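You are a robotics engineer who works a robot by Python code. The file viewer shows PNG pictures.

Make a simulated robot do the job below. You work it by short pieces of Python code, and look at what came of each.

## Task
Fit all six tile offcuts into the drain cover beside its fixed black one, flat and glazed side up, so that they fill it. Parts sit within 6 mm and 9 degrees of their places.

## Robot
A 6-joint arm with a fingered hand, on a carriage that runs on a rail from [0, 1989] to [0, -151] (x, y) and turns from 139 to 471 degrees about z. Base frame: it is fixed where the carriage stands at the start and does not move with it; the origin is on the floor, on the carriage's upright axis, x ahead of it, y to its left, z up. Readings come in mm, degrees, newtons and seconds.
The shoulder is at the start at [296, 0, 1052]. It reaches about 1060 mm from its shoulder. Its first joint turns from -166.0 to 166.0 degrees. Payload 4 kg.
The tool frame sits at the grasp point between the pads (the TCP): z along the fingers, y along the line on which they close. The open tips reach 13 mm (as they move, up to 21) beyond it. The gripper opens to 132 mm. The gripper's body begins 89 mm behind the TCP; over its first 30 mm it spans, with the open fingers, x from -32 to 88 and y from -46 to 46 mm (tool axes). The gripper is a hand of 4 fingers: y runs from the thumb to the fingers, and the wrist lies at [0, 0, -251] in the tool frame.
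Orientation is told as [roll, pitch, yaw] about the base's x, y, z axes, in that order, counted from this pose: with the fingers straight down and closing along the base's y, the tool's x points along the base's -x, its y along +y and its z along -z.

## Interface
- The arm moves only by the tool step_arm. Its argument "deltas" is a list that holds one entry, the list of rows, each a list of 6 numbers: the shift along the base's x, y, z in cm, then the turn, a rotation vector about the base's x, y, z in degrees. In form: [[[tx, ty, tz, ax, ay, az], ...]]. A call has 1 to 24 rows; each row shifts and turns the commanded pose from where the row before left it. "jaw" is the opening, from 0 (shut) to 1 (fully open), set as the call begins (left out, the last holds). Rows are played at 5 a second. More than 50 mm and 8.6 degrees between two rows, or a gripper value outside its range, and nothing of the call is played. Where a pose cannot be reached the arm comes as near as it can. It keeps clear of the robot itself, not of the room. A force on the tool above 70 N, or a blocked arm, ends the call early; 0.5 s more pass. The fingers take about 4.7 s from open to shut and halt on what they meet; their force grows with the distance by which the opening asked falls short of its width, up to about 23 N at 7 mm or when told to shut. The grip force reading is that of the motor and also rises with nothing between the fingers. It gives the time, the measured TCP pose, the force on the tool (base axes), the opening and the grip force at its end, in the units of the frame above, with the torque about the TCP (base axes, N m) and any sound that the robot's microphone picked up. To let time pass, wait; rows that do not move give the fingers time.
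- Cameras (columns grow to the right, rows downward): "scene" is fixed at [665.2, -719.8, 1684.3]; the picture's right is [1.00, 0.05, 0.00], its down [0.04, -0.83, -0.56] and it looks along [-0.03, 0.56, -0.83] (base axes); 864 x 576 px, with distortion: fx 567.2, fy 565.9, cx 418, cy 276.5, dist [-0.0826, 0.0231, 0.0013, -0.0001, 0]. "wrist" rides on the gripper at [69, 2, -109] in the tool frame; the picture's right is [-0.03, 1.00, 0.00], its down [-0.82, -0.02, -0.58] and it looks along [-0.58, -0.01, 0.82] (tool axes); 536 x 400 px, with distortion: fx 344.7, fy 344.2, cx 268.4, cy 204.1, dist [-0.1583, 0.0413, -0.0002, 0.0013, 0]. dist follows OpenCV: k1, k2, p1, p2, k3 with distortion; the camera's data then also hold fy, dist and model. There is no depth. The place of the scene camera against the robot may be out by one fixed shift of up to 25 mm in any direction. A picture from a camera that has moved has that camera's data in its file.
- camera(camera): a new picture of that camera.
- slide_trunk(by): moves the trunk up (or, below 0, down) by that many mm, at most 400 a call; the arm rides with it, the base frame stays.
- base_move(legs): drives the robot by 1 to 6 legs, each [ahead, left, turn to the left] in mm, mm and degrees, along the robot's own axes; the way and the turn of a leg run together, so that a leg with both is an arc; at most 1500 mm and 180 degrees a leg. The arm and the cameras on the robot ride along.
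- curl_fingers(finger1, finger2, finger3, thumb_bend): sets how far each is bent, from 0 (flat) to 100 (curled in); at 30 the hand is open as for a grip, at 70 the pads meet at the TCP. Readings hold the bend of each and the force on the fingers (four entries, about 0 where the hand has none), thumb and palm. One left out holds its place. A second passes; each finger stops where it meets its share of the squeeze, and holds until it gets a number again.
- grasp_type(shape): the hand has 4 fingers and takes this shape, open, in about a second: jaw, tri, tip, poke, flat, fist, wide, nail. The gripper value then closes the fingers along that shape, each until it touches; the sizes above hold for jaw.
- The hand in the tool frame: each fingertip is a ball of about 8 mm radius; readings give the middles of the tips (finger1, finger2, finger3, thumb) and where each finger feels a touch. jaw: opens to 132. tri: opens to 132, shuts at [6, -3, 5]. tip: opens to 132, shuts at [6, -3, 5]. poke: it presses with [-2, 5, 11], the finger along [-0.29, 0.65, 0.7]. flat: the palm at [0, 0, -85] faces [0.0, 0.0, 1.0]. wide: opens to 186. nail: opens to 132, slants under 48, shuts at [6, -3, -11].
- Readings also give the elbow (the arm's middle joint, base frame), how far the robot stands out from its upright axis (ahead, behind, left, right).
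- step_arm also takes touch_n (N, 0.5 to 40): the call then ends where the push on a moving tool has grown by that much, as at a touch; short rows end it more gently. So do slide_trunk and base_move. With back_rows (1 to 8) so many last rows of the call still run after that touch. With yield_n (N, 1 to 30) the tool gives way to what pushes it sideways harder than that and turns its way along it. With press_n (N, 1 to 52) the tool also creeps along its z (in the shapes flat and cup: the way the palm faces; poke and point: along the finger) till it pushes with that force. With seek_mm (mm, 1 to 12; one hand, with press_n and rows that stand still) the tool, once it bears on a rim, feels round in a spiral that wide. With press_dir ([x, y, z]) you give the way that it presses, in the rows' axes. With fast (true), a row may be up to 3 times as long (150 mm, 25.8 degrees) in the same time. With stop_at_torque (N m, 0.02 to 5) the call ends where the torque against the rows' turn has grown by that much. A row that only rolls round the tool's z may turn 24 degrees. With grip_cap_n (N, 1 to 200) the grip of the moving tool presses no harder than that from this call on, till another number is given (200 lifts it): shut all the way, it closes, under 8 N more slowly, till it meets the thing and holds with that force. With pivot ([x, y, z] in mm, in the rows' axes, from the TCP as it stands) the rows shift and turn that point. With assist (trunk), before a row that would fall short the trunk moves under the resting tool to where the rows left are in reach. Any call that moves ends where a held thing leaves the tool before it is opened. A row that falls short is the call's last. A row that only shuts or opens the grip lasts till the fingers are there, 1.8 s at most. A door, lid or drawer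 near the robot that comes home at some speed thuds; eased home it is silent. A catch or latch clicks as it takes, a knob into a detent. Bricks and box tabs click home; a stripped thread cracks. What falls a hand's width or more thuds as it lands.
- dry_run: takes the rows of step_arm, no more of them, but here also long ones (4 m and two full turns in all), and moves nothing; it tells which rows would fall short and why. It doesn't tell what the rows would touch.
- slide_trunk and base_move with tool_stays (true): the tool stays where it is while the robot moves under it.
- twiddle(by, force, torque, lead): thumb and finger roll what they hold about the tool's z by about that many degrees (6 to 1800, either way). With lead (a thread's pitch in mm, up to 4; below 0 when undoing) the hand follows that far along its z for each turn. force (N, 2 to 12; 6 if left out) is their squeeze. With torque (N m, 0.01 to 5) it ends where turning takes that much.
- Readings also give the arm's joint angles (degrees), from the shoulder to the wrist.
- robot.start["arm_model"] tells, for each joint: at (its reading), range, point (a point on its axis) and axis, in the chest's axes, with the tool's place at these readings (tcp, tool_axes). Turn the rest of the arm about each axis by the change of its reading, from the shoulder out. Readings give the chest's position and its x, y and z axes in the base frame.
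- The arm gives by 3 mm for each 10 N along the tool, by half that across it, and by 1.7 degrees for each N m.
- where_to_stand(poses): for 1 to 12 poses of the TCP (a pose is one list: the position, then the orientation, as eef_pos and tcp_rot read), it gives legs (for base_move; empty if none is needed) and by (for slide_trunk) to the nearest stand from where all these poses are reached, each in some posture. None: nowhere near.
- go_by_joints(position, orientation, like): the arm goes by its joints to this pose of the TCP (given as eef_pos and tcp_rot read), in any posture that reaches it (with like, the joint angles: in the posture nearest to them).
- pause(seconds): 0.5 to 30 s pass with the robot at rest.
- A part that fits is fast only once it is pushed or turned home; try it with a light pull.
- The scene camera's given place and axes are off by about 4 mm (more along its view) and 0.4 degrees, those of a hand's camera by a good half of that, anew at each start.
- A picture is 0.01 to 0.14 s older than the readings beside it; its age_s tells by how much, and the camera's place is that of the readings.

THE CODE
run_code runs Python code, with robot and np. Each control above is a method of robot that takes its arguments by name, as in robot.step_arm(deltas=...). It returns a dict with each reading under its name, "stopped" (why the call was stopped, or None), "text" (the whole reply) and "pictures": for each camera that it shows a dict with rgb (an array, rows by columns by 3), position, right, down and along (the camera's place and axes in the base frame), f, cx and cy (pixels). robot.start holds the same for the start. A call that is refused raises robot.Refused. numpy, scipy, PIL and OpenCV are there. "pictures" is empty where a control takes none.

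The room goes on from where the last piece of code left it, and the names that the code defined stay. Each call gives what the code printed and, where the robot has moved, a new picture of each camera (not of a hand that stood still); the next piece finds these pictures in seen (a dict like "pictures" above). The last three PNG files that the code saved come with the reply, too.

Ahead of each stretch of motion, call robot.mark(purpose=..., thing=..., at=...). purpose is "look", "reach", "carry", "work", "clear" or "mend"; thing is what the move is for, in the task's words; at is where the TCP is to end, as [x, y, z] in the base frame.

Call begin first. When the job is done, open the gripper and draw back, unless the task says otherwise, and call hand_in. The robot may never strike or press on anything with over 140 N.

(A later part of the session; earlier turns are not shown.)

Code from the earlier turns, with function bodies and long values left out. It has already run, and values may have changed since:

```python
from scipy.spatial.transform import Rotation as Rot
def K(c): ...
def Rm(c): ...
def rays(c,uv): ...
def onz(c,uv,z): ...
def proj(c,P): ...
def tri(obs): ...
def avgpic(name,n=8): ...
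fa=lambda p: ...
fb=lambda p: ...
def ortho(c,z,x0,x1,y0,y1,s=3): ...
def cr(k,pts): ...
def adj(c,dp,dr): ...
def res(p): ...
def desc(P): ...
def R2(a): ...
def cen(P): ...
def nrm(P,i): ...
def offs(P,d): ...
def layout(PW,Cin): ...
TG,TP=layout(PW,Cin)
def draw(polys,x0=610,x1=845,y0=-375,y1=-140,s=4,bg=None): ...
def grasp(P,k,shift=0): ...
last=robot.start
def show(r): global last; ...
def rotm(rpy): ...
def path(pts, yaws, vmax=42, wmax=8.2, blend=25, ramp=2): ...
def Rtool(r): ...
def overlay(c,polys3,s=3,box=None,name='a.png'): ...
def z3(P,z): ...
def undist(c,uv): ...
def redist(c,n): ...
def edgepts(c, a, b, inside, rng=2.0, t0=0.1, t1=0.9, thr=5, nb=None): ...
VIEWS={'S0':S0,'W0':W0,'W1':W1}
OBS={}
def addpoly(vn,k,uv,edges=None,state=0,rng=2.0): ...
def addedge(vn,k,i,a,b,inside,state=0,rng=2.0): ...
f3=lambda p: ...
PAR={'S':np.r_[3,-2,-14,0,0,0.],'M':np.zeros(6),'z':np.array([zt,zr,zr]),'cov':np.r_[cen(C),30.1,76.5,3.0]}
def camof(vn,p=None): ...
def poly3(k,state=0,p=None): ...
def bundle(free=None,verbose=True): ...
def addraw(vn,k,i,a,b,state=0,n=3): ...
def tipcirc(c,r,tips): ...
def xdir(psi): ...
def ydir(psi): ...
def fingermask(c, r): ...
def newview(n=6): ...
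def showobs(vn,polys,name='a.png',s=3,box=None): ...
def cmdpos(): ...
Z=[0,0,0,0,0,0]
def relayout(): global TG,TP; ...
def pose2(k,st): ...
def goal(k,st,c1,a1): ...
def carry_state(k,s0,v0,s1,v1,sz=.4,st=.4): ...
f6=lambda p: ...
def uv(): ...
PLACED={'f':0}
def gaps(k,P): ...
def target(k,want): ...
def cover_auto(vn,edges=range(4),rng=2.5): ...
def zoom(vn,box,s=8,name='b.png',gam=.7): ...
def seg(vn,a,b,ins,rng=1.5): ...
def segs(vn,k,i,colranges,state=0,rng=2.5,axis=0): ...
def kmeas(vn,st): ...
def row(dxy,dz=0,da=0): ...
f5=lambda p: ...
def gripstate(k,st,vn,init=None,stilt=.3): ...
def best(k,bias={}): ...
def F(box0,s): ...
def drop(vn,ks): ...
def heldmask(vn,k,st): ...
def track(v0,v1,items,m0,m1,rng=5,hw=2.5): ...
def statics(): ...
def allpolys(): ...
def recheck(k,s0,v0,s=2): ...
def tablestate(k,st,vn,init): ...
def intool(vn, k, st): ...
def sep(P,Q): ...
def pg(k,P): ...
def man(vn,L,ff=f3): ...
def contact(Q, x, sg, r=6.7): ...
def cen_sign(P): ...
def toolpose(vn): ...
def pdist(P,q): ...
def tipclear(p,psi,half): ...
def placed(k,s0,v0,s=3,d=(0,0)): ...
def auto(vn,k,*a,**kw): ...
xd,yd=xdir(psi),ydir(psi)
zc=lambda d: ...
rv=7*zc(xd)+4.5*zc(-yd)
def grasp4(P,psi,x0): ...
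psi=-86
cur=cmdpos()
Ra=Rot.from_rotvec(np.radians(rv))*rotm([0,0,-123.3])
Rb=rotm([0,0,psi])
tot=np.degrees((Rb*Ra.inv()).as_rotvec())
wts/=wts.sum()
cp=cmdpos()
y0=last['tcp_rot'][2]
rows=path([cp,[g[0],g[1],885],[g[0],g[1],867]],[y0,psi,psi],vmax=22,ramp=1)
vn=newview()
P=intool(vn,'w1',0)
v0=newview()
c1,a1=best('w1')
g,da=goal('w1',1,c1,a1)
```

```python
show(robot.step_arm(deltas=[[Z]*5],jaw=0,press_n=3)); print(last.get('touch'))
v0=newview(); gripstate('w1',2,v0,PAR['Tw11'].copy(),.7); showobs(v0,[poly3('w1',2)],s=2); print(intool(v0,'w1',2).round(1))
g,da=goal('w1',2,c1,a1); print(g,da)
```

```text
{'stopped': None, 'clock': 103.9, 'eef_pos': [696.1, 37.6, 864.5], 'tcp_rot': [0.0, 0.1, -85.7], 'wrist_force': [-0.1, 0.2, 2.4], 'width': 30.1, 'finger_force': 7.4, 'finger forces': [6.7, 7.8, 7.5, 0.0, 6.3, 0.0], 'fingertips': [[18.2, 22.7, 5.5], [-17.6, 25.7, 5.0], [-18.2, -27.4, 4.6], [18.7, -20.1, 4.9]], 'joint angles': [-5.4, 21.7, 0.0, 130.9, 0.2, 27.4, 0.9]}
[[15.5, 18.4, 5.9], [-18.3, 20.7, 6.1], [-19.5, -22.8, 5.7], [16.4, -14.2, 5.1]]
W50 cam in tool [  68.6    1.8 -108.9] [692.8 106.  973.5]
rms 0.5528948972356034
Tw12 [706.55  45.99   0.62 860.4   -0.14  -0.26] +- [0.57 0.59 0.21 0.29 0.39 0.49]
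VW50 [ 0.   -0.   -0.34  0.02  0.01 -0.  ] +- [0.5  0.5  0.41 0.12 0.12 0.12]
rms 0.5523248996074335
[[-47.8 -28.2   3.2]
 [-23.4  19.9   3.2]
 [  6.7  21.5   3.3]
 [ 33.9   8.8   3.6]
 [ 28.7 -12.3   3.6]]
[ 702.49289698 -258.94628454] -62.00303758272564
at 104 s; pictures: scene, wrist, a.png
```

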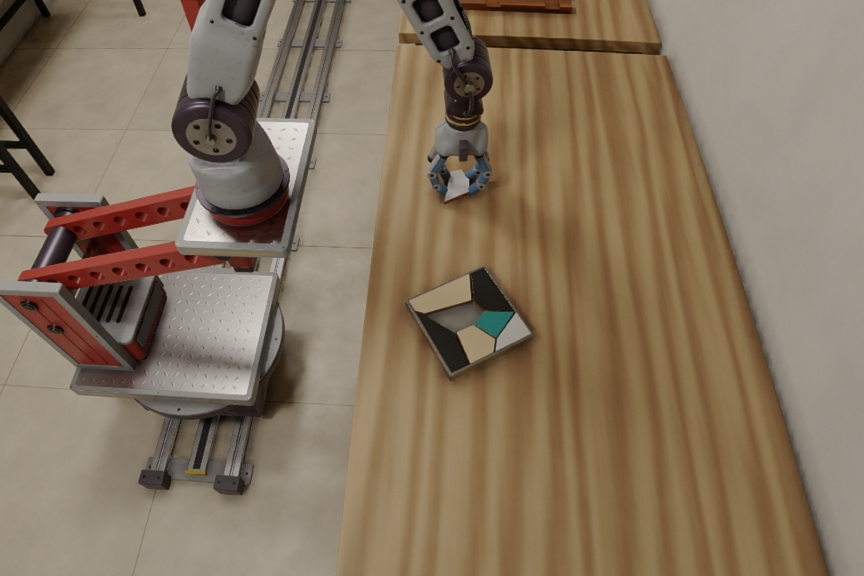

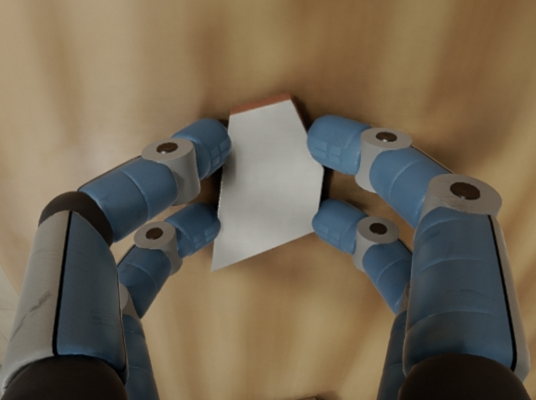

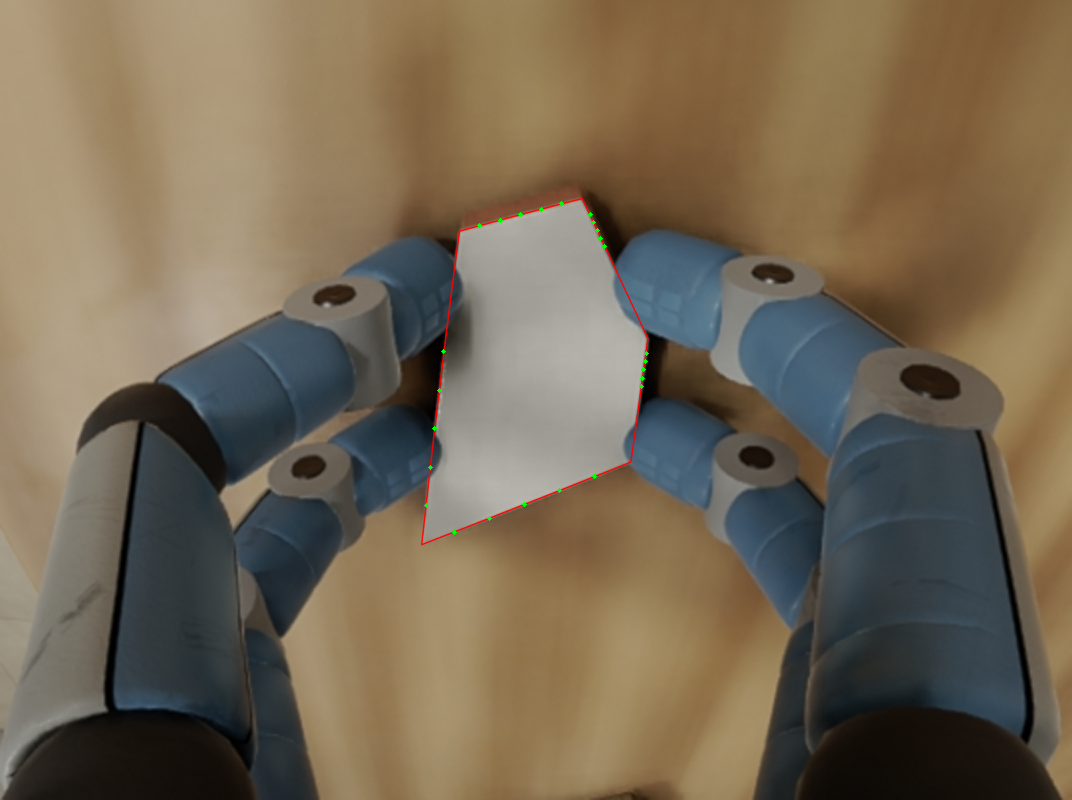

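```python
robot.mark(purpose='carry',thing='large white tile offcut',at=[float(g[0]),float(g[1]),886.])
cur=np.array(last['eef_pos']); y0=last['tcp_rot'][2]
rows=[[0,0,.6,0,0,0]]+path([cur+[0,0,4.5],[cur[0],cur[1],912],[g[0],g[1],912],[g[0],g[1],889.5]],[y0,y0,y0+da,y0+da],vmax=34,ramp=2,blend=20)
show(robot.step_arm(deltas=[rows]))
vn=newview(); carry_state('w1',2,v0,3,vn,.6,1.0)
for rng in(5,2): auto(vn,'w1',3,rng=rng); bundle(['Tw13'],rng==2)
showobs(vn,allpolys()+[poly3('w1',3)]); zoom(vn,(0,0,536,330),3)
```

```text
{'stopped': None, 'clock': 107.1, 'eef_pos': [703.7, -257.0, 890.5], 'tcp_rot': [-0.1, 0.1, -147.8], 'wrist_force': [-0.2, -0.9, -0.6], 'width': 30.7, 'finger_force': 5.3, 'finger forces': [4.7, 5.1, 4.8, 0.1, 5.0, 0.0], 'fingertips': [[18.2, 22.7, 5.5], [-17.6, 27.4, 4.5], [-18.2, -27.4, 4.6], [18.7, -20.1, 4.9]], 'joint angles': [32.3, 26.0, 0.0, 116.6, 0.1, 37.4, 25.4]}
W51 cam in tool [  68.6    0.7 -107.8] [ 762.1 -221.3  998.4]
rms 0.5512945507188188
Tw13 [ 715.47 -262.05  -61.44  885.53    1.36   -0.06] +- [0.18 0.15 0.19 0.42 0.66 0.37]
rms 0.5513533328249586
at 107 s; pictures: scene, wrist, a.png, b.png
```

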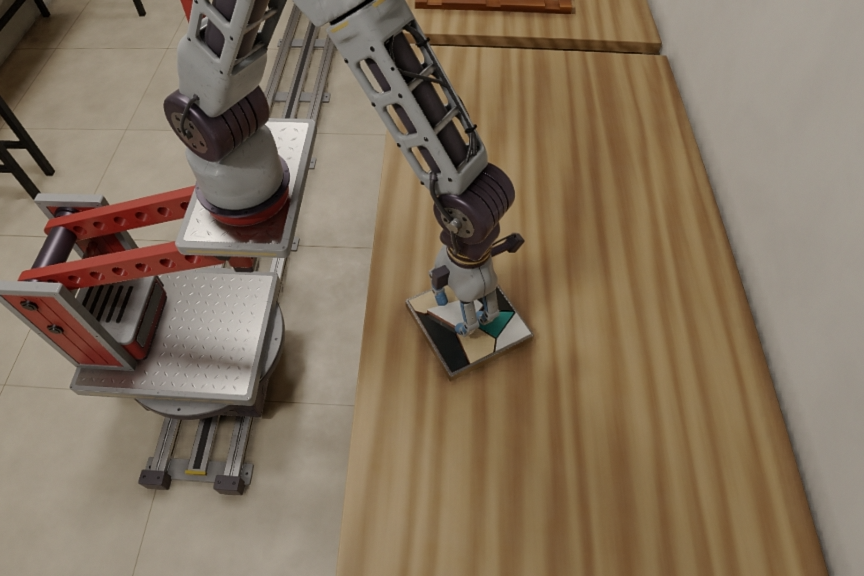

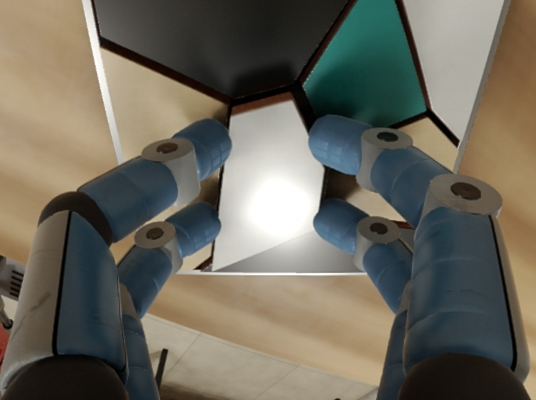

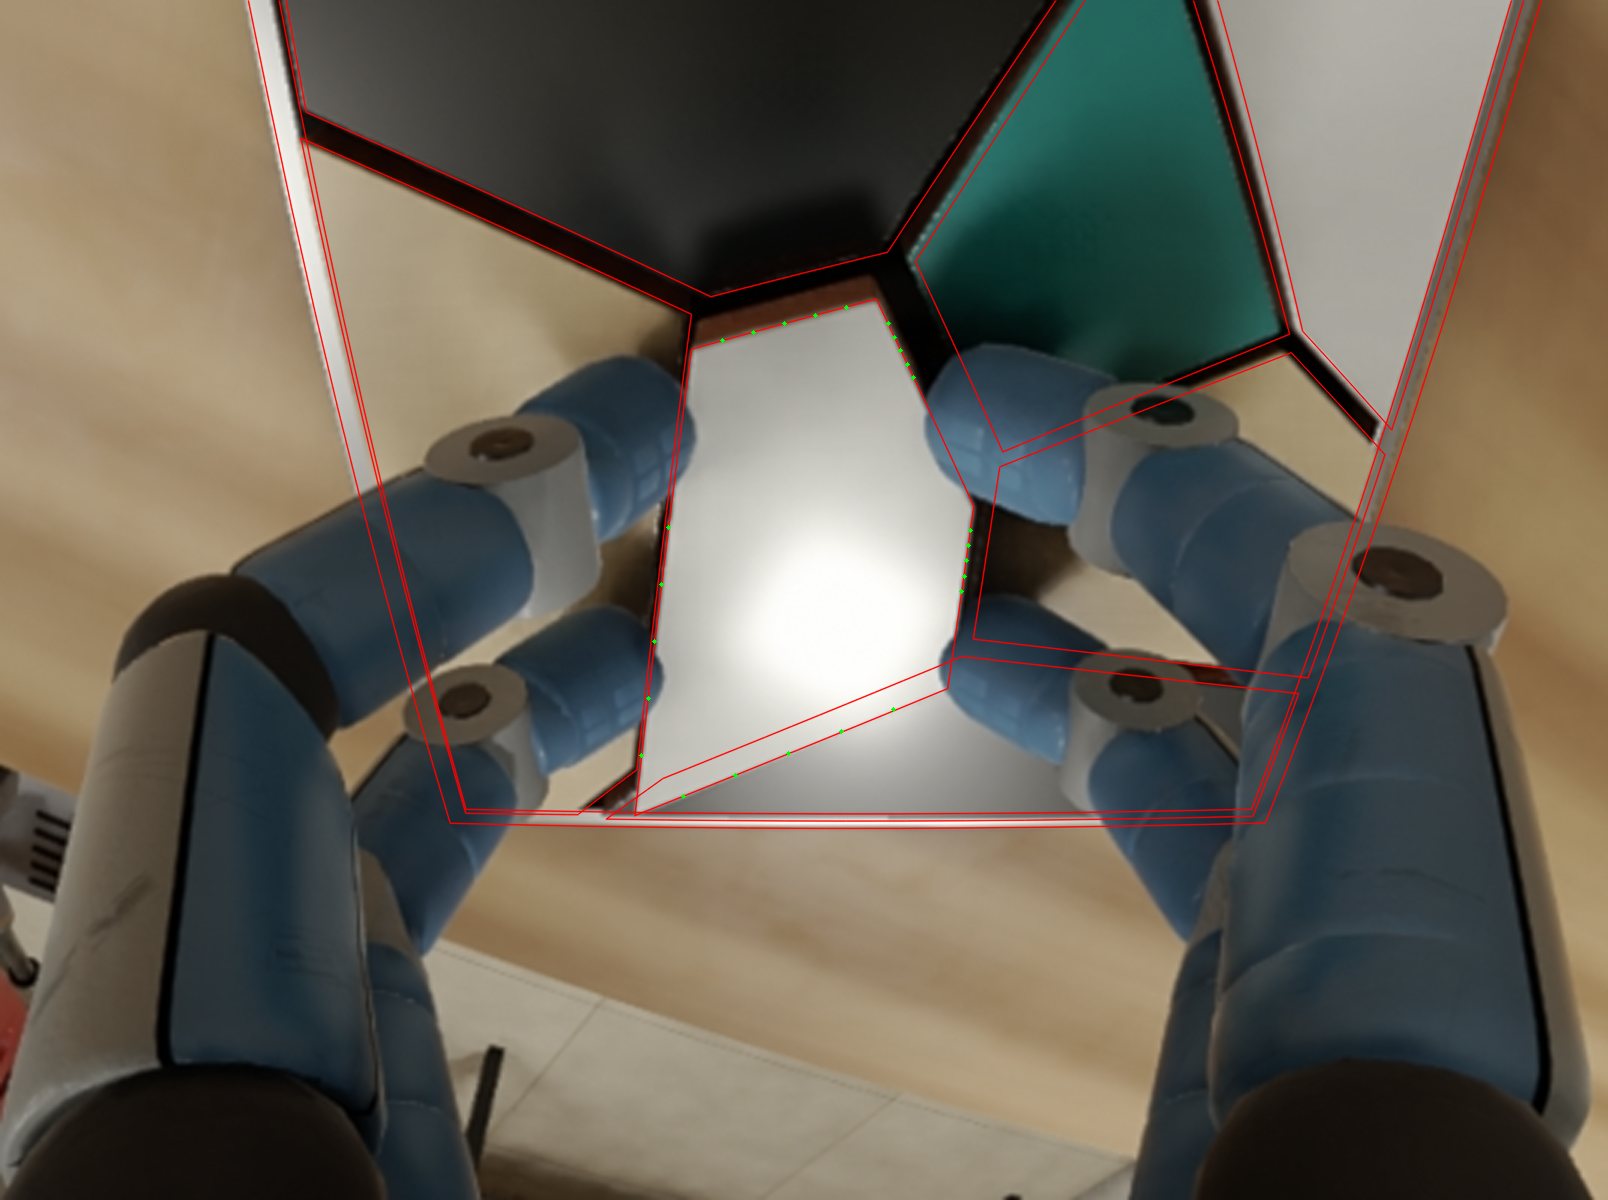

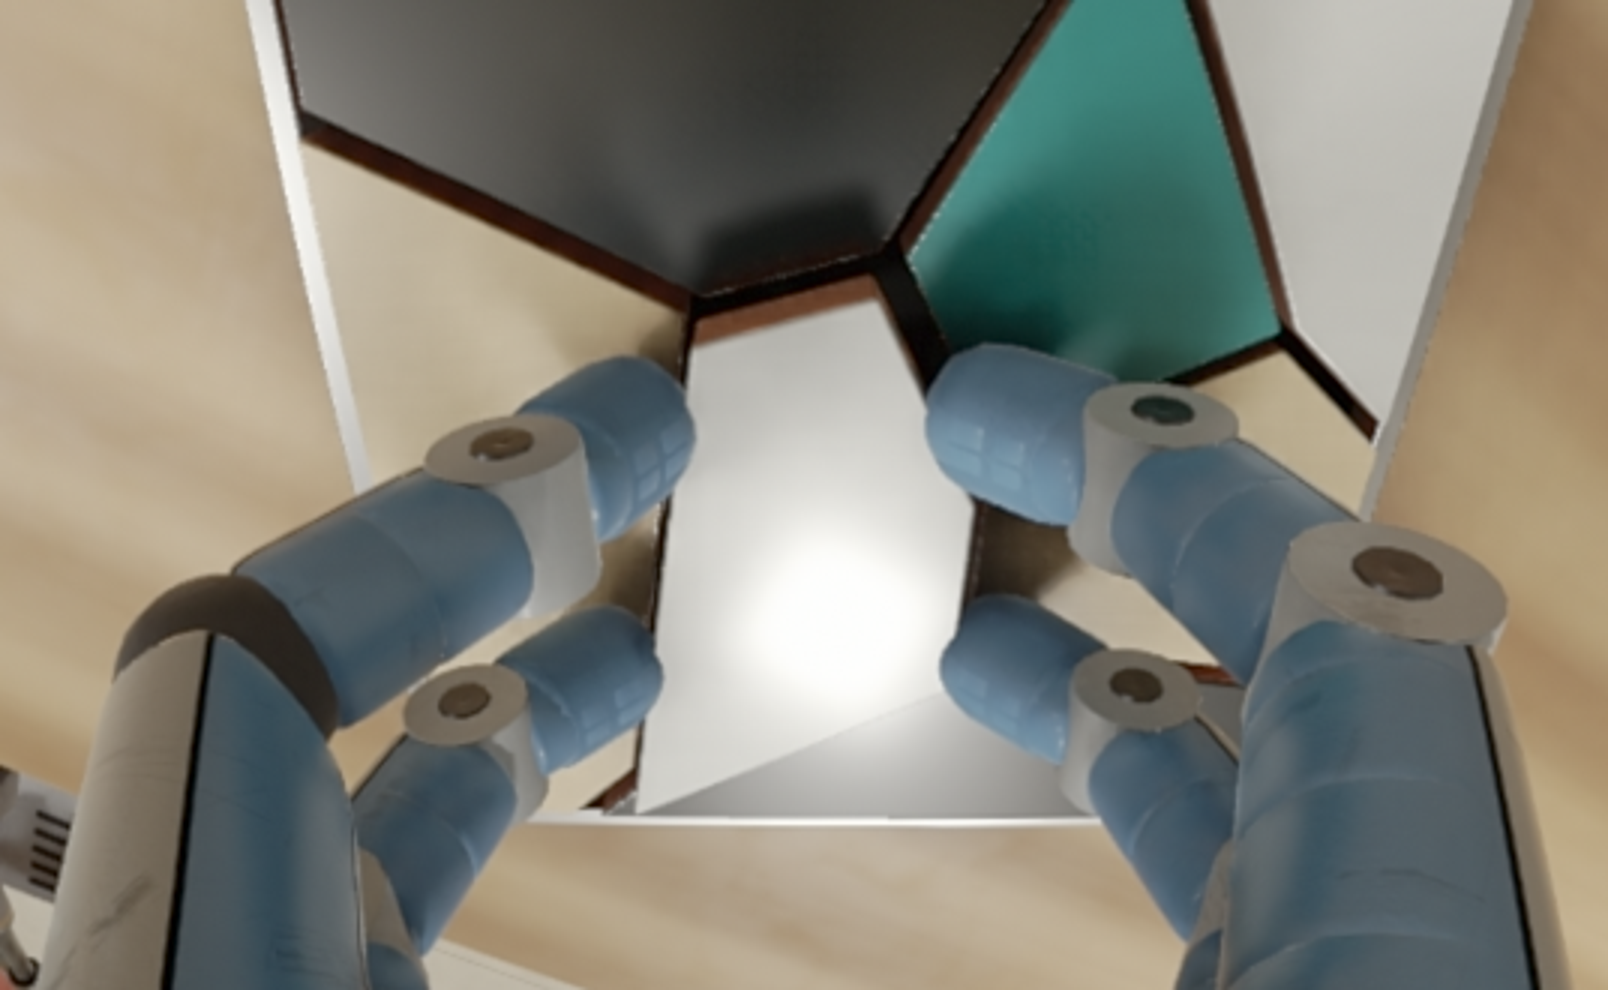

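```python
man('W51',[('co',3,(246,0),(356,495),20),('co',1,(1533,0),(1378,520),20),('co',0,(525,824),(1095,826),20),
('bl',3,(303,140),(687,314),20),('bl',2,(687,314),(634,768),20),('f',0,(302,109),(704,298),20),('f',1,(704,298),(884,252),20),('f',2,(884,252),(1049,0),20),
('t',0,(1071,0),(906,258),15),('t',3,(1188,0),(1282,331),15),('t',2,(1282,331),(1165,381),8),('t',1,(906,258),(950,350),4),
('w2',2,(1208,0),(1293,328),15),('w2',3,(1293,328),(1378,420),8),('bs',1,(1283,349),(1192,387),8),('bs',0,(1283,349),(1373,445),8),('k',1,(1196,681),(1243,687),3)])
bundle(verbose=False); print(PAR['z'],PAR['cov'],PAR['VW51'],PAR['Tw13']); pg('w1',poly3('w1',3)); relayout()
c1,a1=best('w1'); g,da=goal('w1',3,c1,a1); print(g-last['eef_pos'][:2],da,cmdpos(),toolpose('W51'))
```

```text
resid ('W43', 'bl', 5, 3) [-2.5  0.3] 3
resid ('W46', 'co', 0, 1) [ 0.9 -2.6] 74
resid ('W51', 'co', 0, 1) [0.1 5.2] 20
resid ('W51', 't', 6, 0) [3.2 1.8] 15
rms 0.5941360501028785
[860.17843318 870.73315795 872.45408078] [ 715.77193417 -261.96174558   30.40998958   75.25616374    3.77607257] [ 0.2844785  -0.67732834  0.55317935  0.09346612 -0.09937613 -0.02345737] [ 715.9355677  -262.50905422  -61.47920481  885.4620793     1.55703464   -0.04562496]
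w1 {'bl': [1.8, 1.7], 'k': [4.8, 4.7], 'bs': [4.7, 4.6], 't': [4.9, 4.6], 'f': [1.2, 1.5]} {'f': 1.2, 'k': 4.7, 'bl': 1.7, 'bs': 4.6, 't': 4.6}
gaps [1.67 1.77] rms 0.08
w1 {'bl': [2.9, 2.9], 'k': [2.9, 2.9], 'bs': [3.7, 3.7], 't': [4.8, 4.6], 'f': [2.9, 3.2]} {'f': 2.9, 'k': 2.9, 'bl': 2.9, 'bs': 3.7, 't': 4.6}
[-0.87241879 -1.55540771] 0.0809412631162374 [ 702.41826067 -258.60825086  889.87563965] (array([ 703.5892286 , -257.09201973,  889.58504219]), np.float64(-147.82052841937386))
at 107 s; pictures: scene, wrist
```

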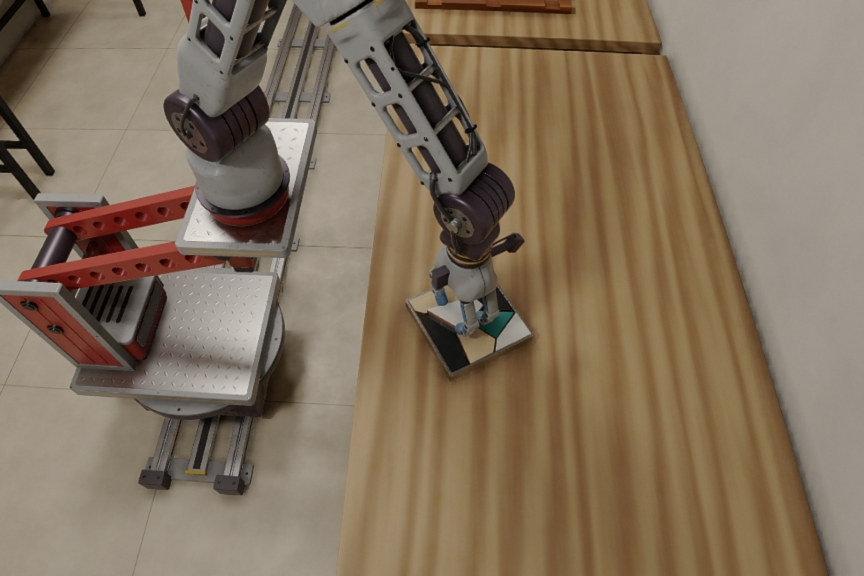

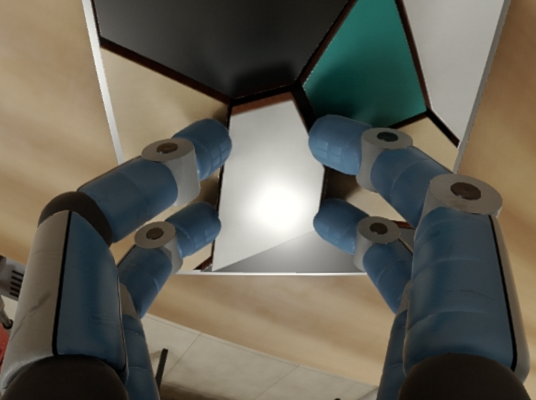

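```python
OBS.pop(('W51','co',0,1),None)
show(robot.step_arm(deltas=[[row([-.2,-.5],-2.0,.1),row([-.1,-.2],-1.3),row([0,0],-.6)]]))
vn=recheck('w1',3,'W51',3)
```

```text
{'stopped': None, 'clock': 107.9, 'eef_pos': [703.8, -258.4, 886.1], 'tcp_rot': [0.1, 0.1, -147.7], 'wrist_force': [-0.1, 0.1, 0.8], 'width': 30.6, 'finger_force': 5.1, 'finger forces': [4.8, 5.5, 4.9, 0.0, 4.8, 0.0], 'fingertips': [[18.2, 22.7, 5.5], [-17.6, 27.4, 4.5], [-18.2, -27.4, 4.6], [18.7, -20.1, 4.9]], 'joint angles': [32.4, 26.3, 0.0, 116.8, 0.1, 36.9, 25.3]}
W52 cam in tool [  67.5    1.7 -109.2] [ 761.5 -223.7  995.4]
resid ('W43', 'bl', 5, 3) [-2.5  0.3] 3
resid ('W46', 'co', 0, 1) [ 0.9 -2.6] 74
resid ('W51', 't', 6, 0) [3.2 1.8] 15
resid ('W52', 'k', 8, 3) [0.3 3.4] 4
resid ('W52', 't', 6, 1) [-1.  -3.5] 9
rms 0.586308772171069
VW52 [-0.25  0.56  0.07  0.02 -0.   -0.06] +- [0.15 0.18 0.07 0.07 0.06 0.04]
Tw14 [ 714.71 -263.81  -61.58  881.98    1.54    0.01] +- [0.14 0.13 0.18 0.3  0.35 0.27]
resid ('W43', 'bl', 5, 3) [-2.5  0.3] 3
resid ('W46', 'co', 0, 1) [ 0.9 -2.6] 74
resid ('W51', 't', 6, 0) [3.2 1.8] 15
resid ('W52', 't', 6, 1) [-0.9 -3.1] 8
rms 0.5758626761120855
w1 {'bl': [2.6, 2.3], 'k': [3.1, 2.9], 'bs': [4.2, 4.1], 't': [5.3, 4.9], 'f': [3.0, 3.3]} {'f': 3.0, 'k': 2.9, 'bl': 2.3, 'bs': 4.1, 't': 4.9}
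at 108 s; pictures: scene, wrist, a.png
```

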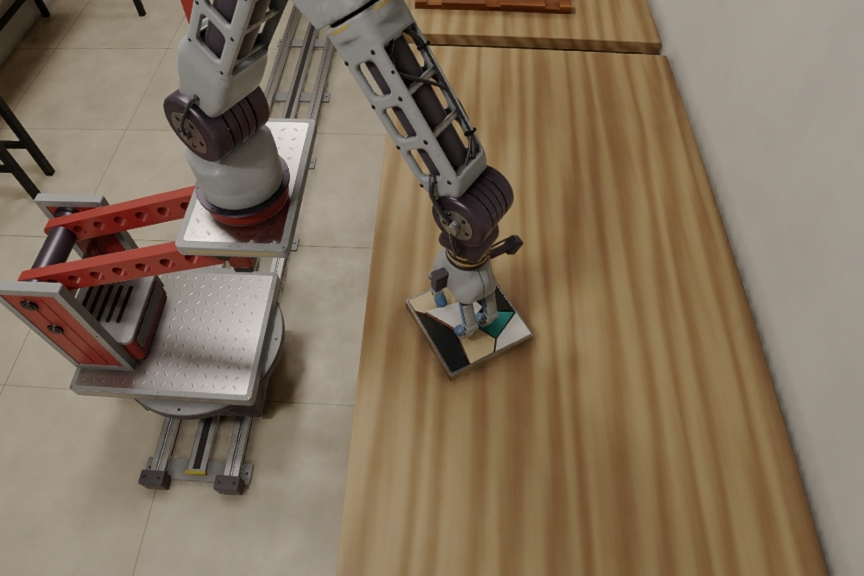

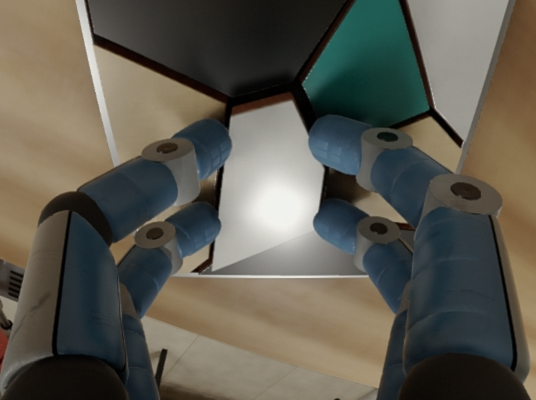

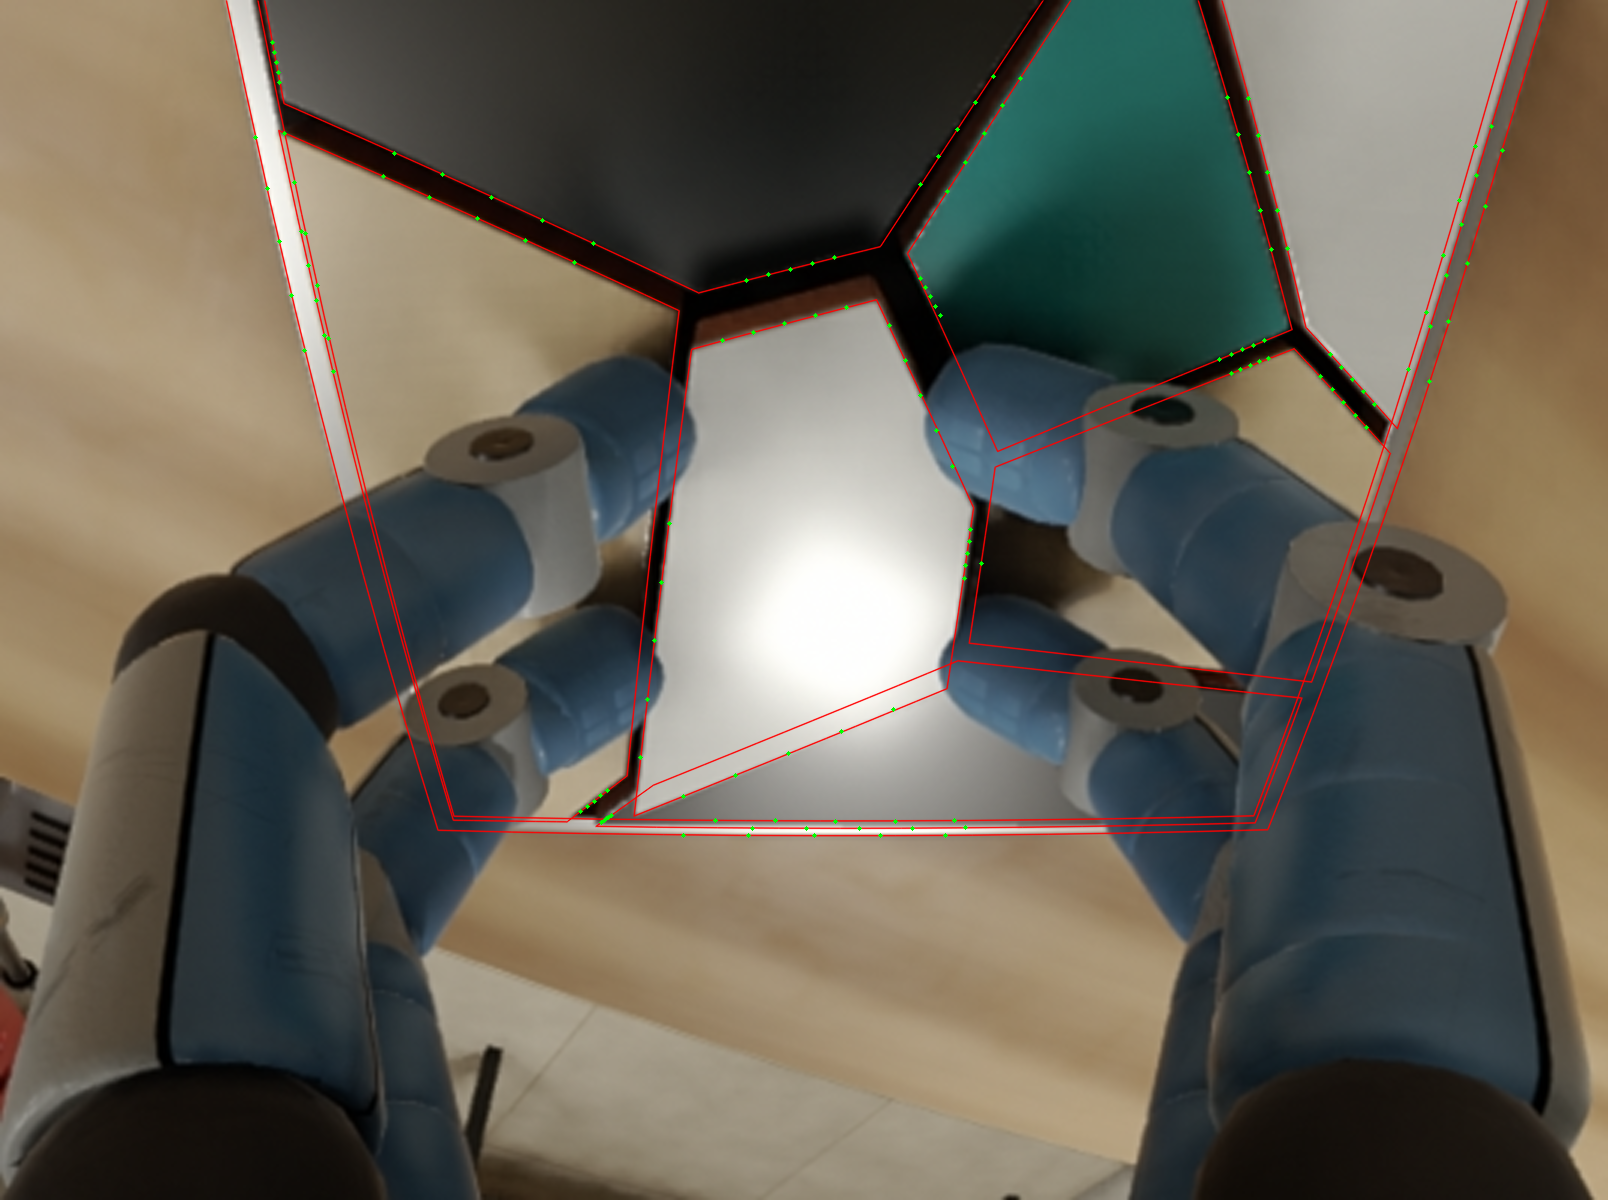

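```python
robot.mark(purpose='clear',thing='large white tile offcut',at=last['eef_pos'])
show(robot.step_arm(deltas=[[Z]],jaw=52/132))
vn=placed('w1',4,'W52')
```

```text
{'stopped': None, 'clock': 109.6, 'eef_pos': [703.9, -258.2, 886.2], 'tcp_rot': [0.1, 0.1, -147.7], 'wrist_force': [-0.6, -1.2, 1.2], 'width': 54.5, 'finger_force': 0.1, 'finger forces': [0.2, 0.4, 0.2, 0.0, 0.1, 0.0], 'fingertips': [[17.9, 34.0, 4.9], [-17.5, 37.9, 4.7], [-18.6, -36.7, 5.7], [18.4, -33.9, 5.2]], 'joint angles': [32.4, 26.3, 0.0, 116.8, 0.1, 36.9, 25.3]}
W53 cam in tool [  67.5    1.7 -109.2] [ 761.6 -223.5  995.5]
resid ('W43', 'bl', 5, 3) [-2.5  0.3] 3
resid ('W46', 'co', 0, 1) [ 0.9 -2.6] 74
resid ('W51', 't', 6, 0) [3.2 1.8] 15
resid ('W52', 't', 6, 1) [-0.9 -3.1] 8
resid ('W53', 'k', 8, 3) [-0.4  3.5] 5
resid ('W53', 'bl', 5, 2) [-0.2  2.8] 15
resid ('W53', 't', 6, 1) [-0.1  8.6] 8
rms 0.6302122189327454
resid ('W43', 'bl', 5, 3) [-2.5  0.3] 3
resid ('W46', 'co', 0, 1) [ 0.9 -2.6] 74
resid ('W51', 't', 6, 0) [3.2 1.8] 15
resid ('W52', 't', 6, 1) [-0.9 -3.1] 8
resid ('W53', 'k', 8, 3) [-0.3  3.3] 5
resid ('W53', 'bl', 5, 2) [-0.4  2.8] 15
rms 0.5830376941466945
resid ('W43', 'bl', 5, 3) [-2.5  0.3] 3
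resid ('W46', 'co', 0, 1) [ 0.9 -2.6] 74
resid ('W51', 't', 6, 0) [3.2 1.8] 15
resid ('W52', 't', 6, 1) [-0.9 -3.1] 8
resid ('W53', 'k', 8, 3) [-0.3  3.2] 5
resid ('W53', 'bl', 5, 2) [-0.4  2.8] 15
rms 0.5833169522365464
VW53 [-0.24  0.62  0.12  0.02  0.02 -0.04] +- [0.15 0.18 0.08 0.07 0.06 0.04]
Tw15 [ 714.87 -263.9   -63.05] +- [0.1  0.09 0.17]
resid ('W43', 'bl', 5, 3) [-2.5  0.3] 3
resid ('W46', 'co', 0, 1) [ 0.9 -2.6] 74
resid ('W51', 't', 6, 0) [3.2 1.8] 15
resid ('W52', 't', 6, 1) [-0.9 -3.1] 8
resid ('W53', 'k', 8, 3) [-0.3  3.2] 5
resid ('W53', 'bl', 5, 2) [-0.4  2.8] 15
rms 0.5832050193745024
w1 {'bl': [3.1, 0.9], 'k': [4.7, 3.1], 'bs': [4.8, 3.9], 't': [5.3, 4.1], 'f': [3.1, 2.7]} {'f': 2.7, 'k': 3.1, 'bl': 0.9, 'bs': 3.9, 't': 4.1}
at 110 s; pictures: scene, wrist, a.png, b.png
```

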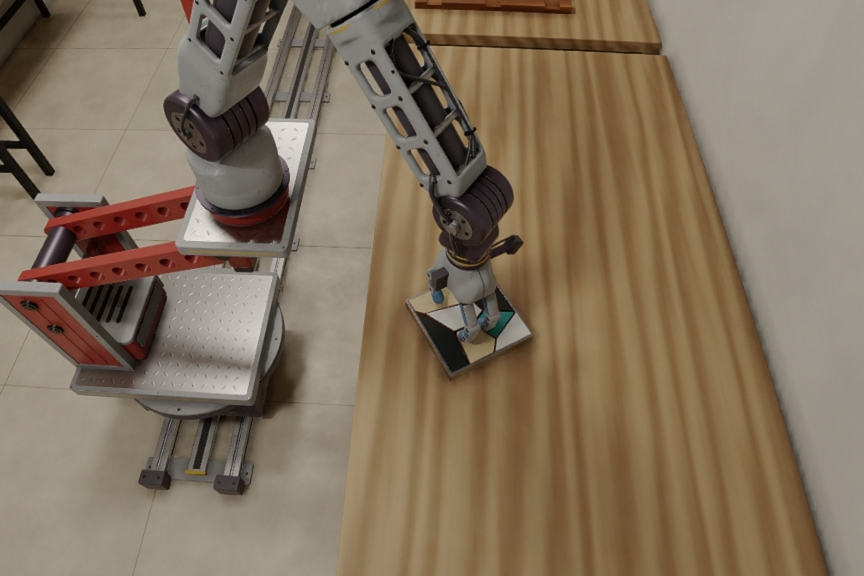

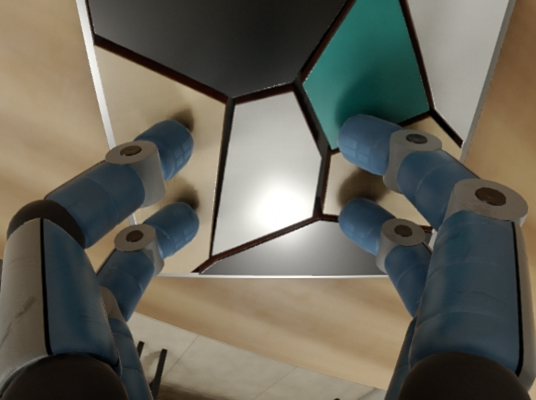

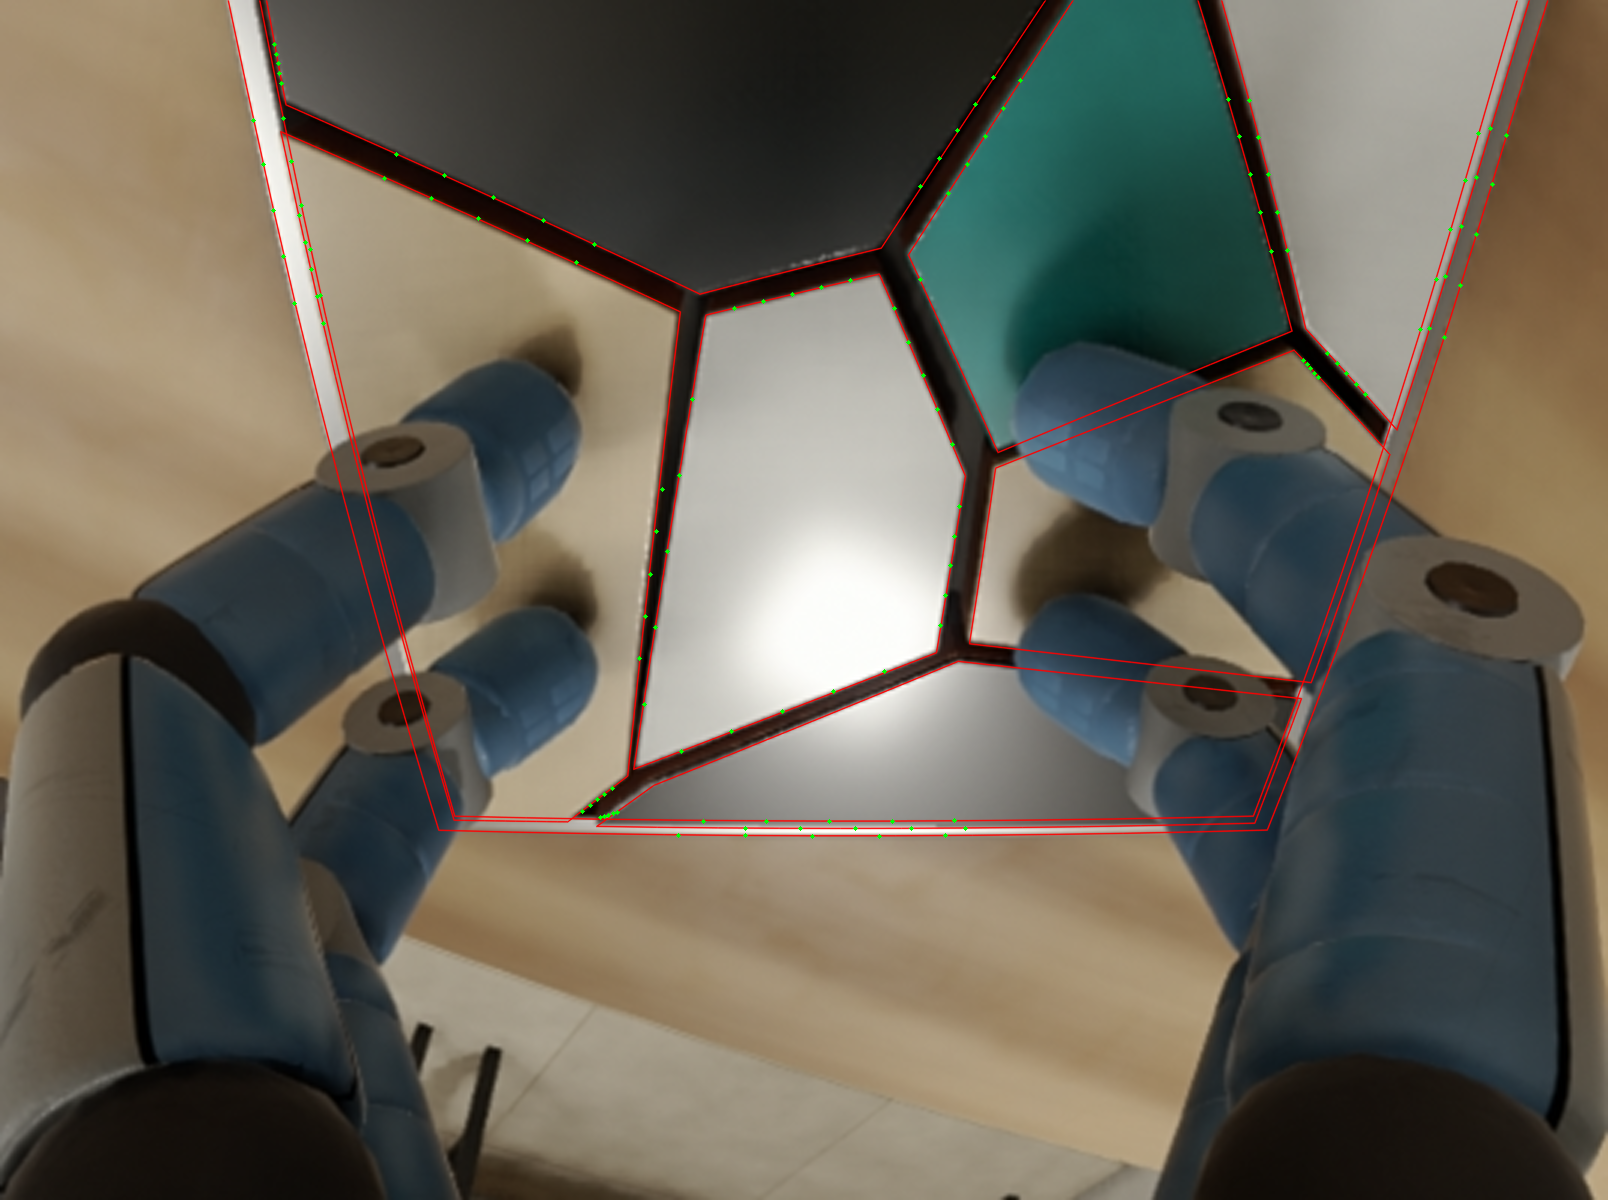

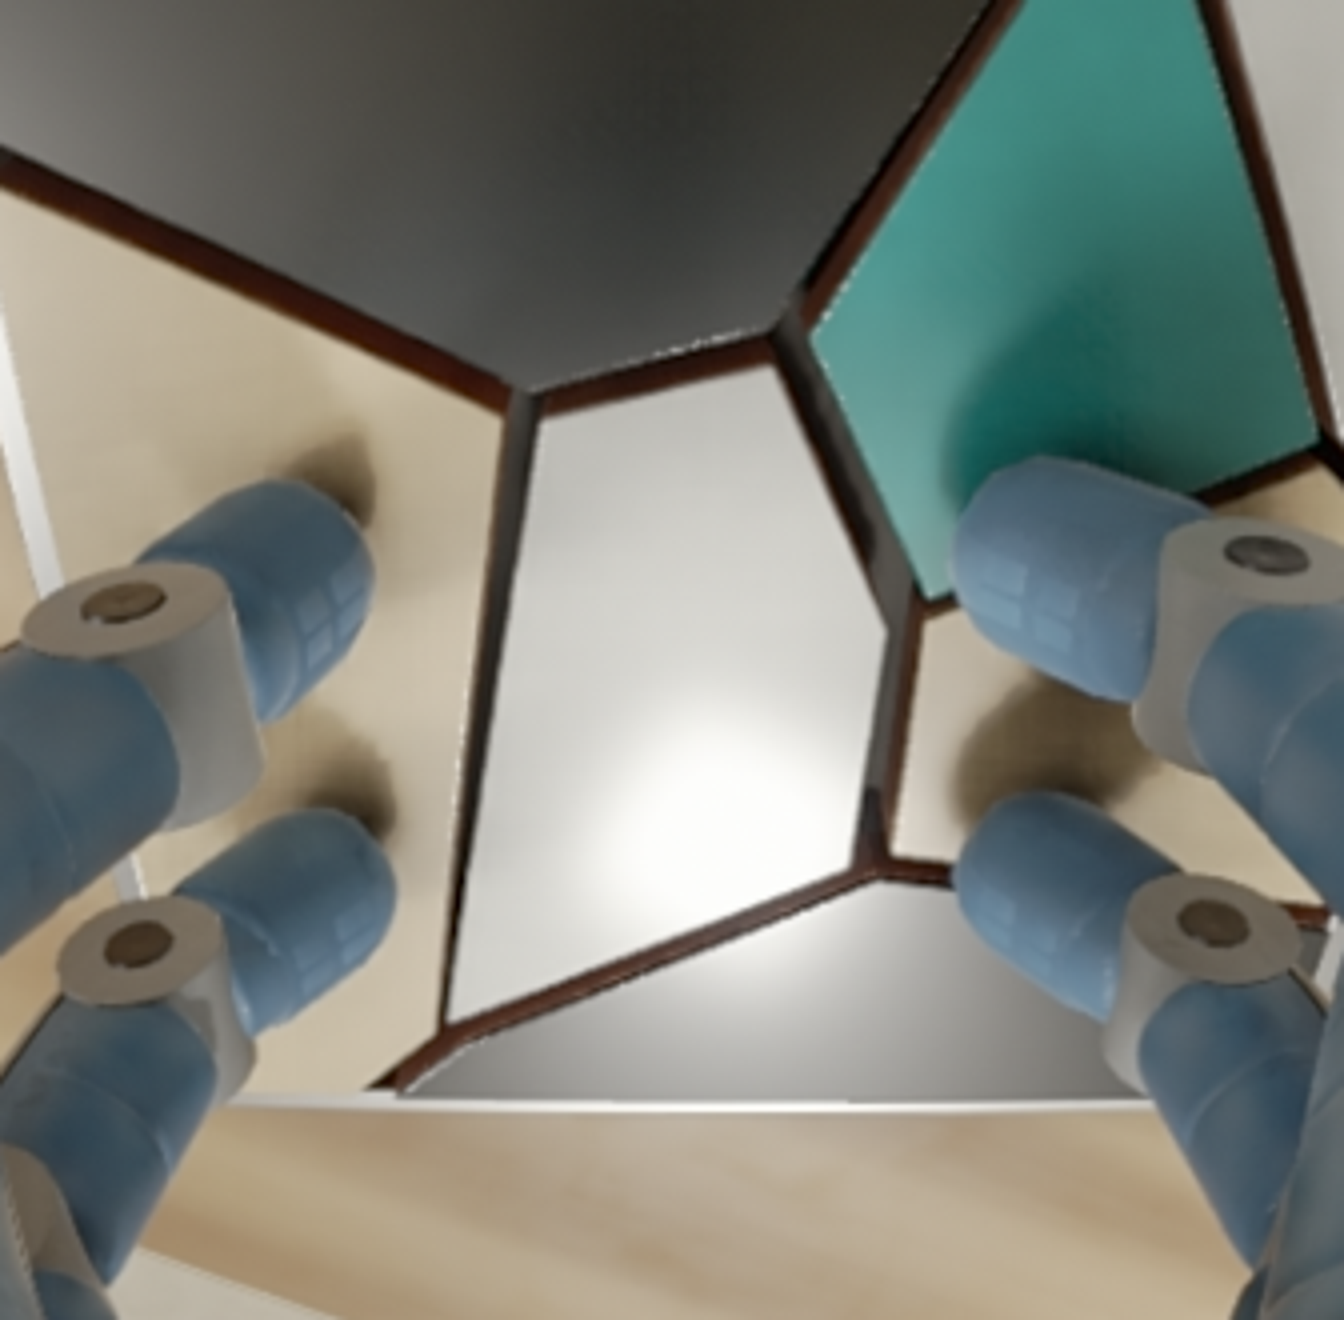

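```python
cur=np.array(last['eef_pos']); end=np.r_[cur[:2]+75*xdir(-147.7),1030]
robot.mark(purpose='clear',thing='drain cover',at=end.tolist())
rows=path([cur,cur+[0,0,45],end],[0,0,0],vmax=36,ramp=2,blend=20)
show(robot.step_arm(deltas=[rows],jaw=1))
vn=newview()
for k,s in PLACED.items(): auto(vn,k,s,rng=2.5)
bundle(['V'+vn],False)
for k,s in PLACED.items():
    if k!='f':
        c_,a_=pose2(k,s); print(k,'off mm',np.linalg.norm(c_-TP[k][:2]).round(1),'deg',round(a_-TP[k][2],1))
overlay(camof(vn),allpolys(),s=3)
VIEWS['Sx']=avgpic('scene',6); overlay(camof('Sx'),[poly3('co')],s=8,box=(395,255,545,390),name='b.png');
```

```text
{'stopped': None, 'clock': 111.4, 'eef_pos': [767.7, -217.9, 1028.6], 'tcp_rot': [0.1, 0.0, -147.7], 'wrist_force': [-1.2, -0.3, 0.3], 'width': 131.9, 'finger_force': 0.2, 'finger forces': [0.0, 0.0, 0.0, 0.0, 0.1, 0.1], 'fingertips': [[17.9, 73.7, 6.5], [-18.4, 74.0, 6.1], [-18.1, -74.5, 6.1], [17.8, -73.5, 5.6]], 'joint angles': [24.8, 19.0, 0.0, 101.9, 0.0, 59.0, 32.9]}
W54 cam in tool [  68.     1.8 -108.8] [ 826.  -182.9 1137.4]
resid ('W43', 'bl', 5, 3) [-2.5  0.3] 3
resid ('W46', 'co', 0, 1) [ 0.9 -2.6] 74
resid ('W51', 't', 6, 0) [3.2 1.8] 15
resid ('W52', 't', 6, 1) [-0.9 -3.1] 8
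resid ('W53', 'k', 8, 3) [-0.3  3.2] 5
resid ('W53', 'bl', 5, 2) [-0.4  2.8] 15
resid ('W54', 'f', 0, 4) [4.  2.8] 24
resid ('W54', 'k', 8, 4) [ 5.9 -0.5] 51
resid ('W54', 'w1', 5, 4) [-0.7 -2.5] 60
rms 0.6333253600610449
k off mm 2.3 deg 0.1
bl off mm 1.7 deg 0.2
w2 off mm 2.6 deg -0.2
bs off mm 1.9 deg 0.0
t off mm 2.0 deg 0.9
w1 off mm 1.4 deg -1.5
at 111 s; pictures: scene, wrist, a.png, b.png
```

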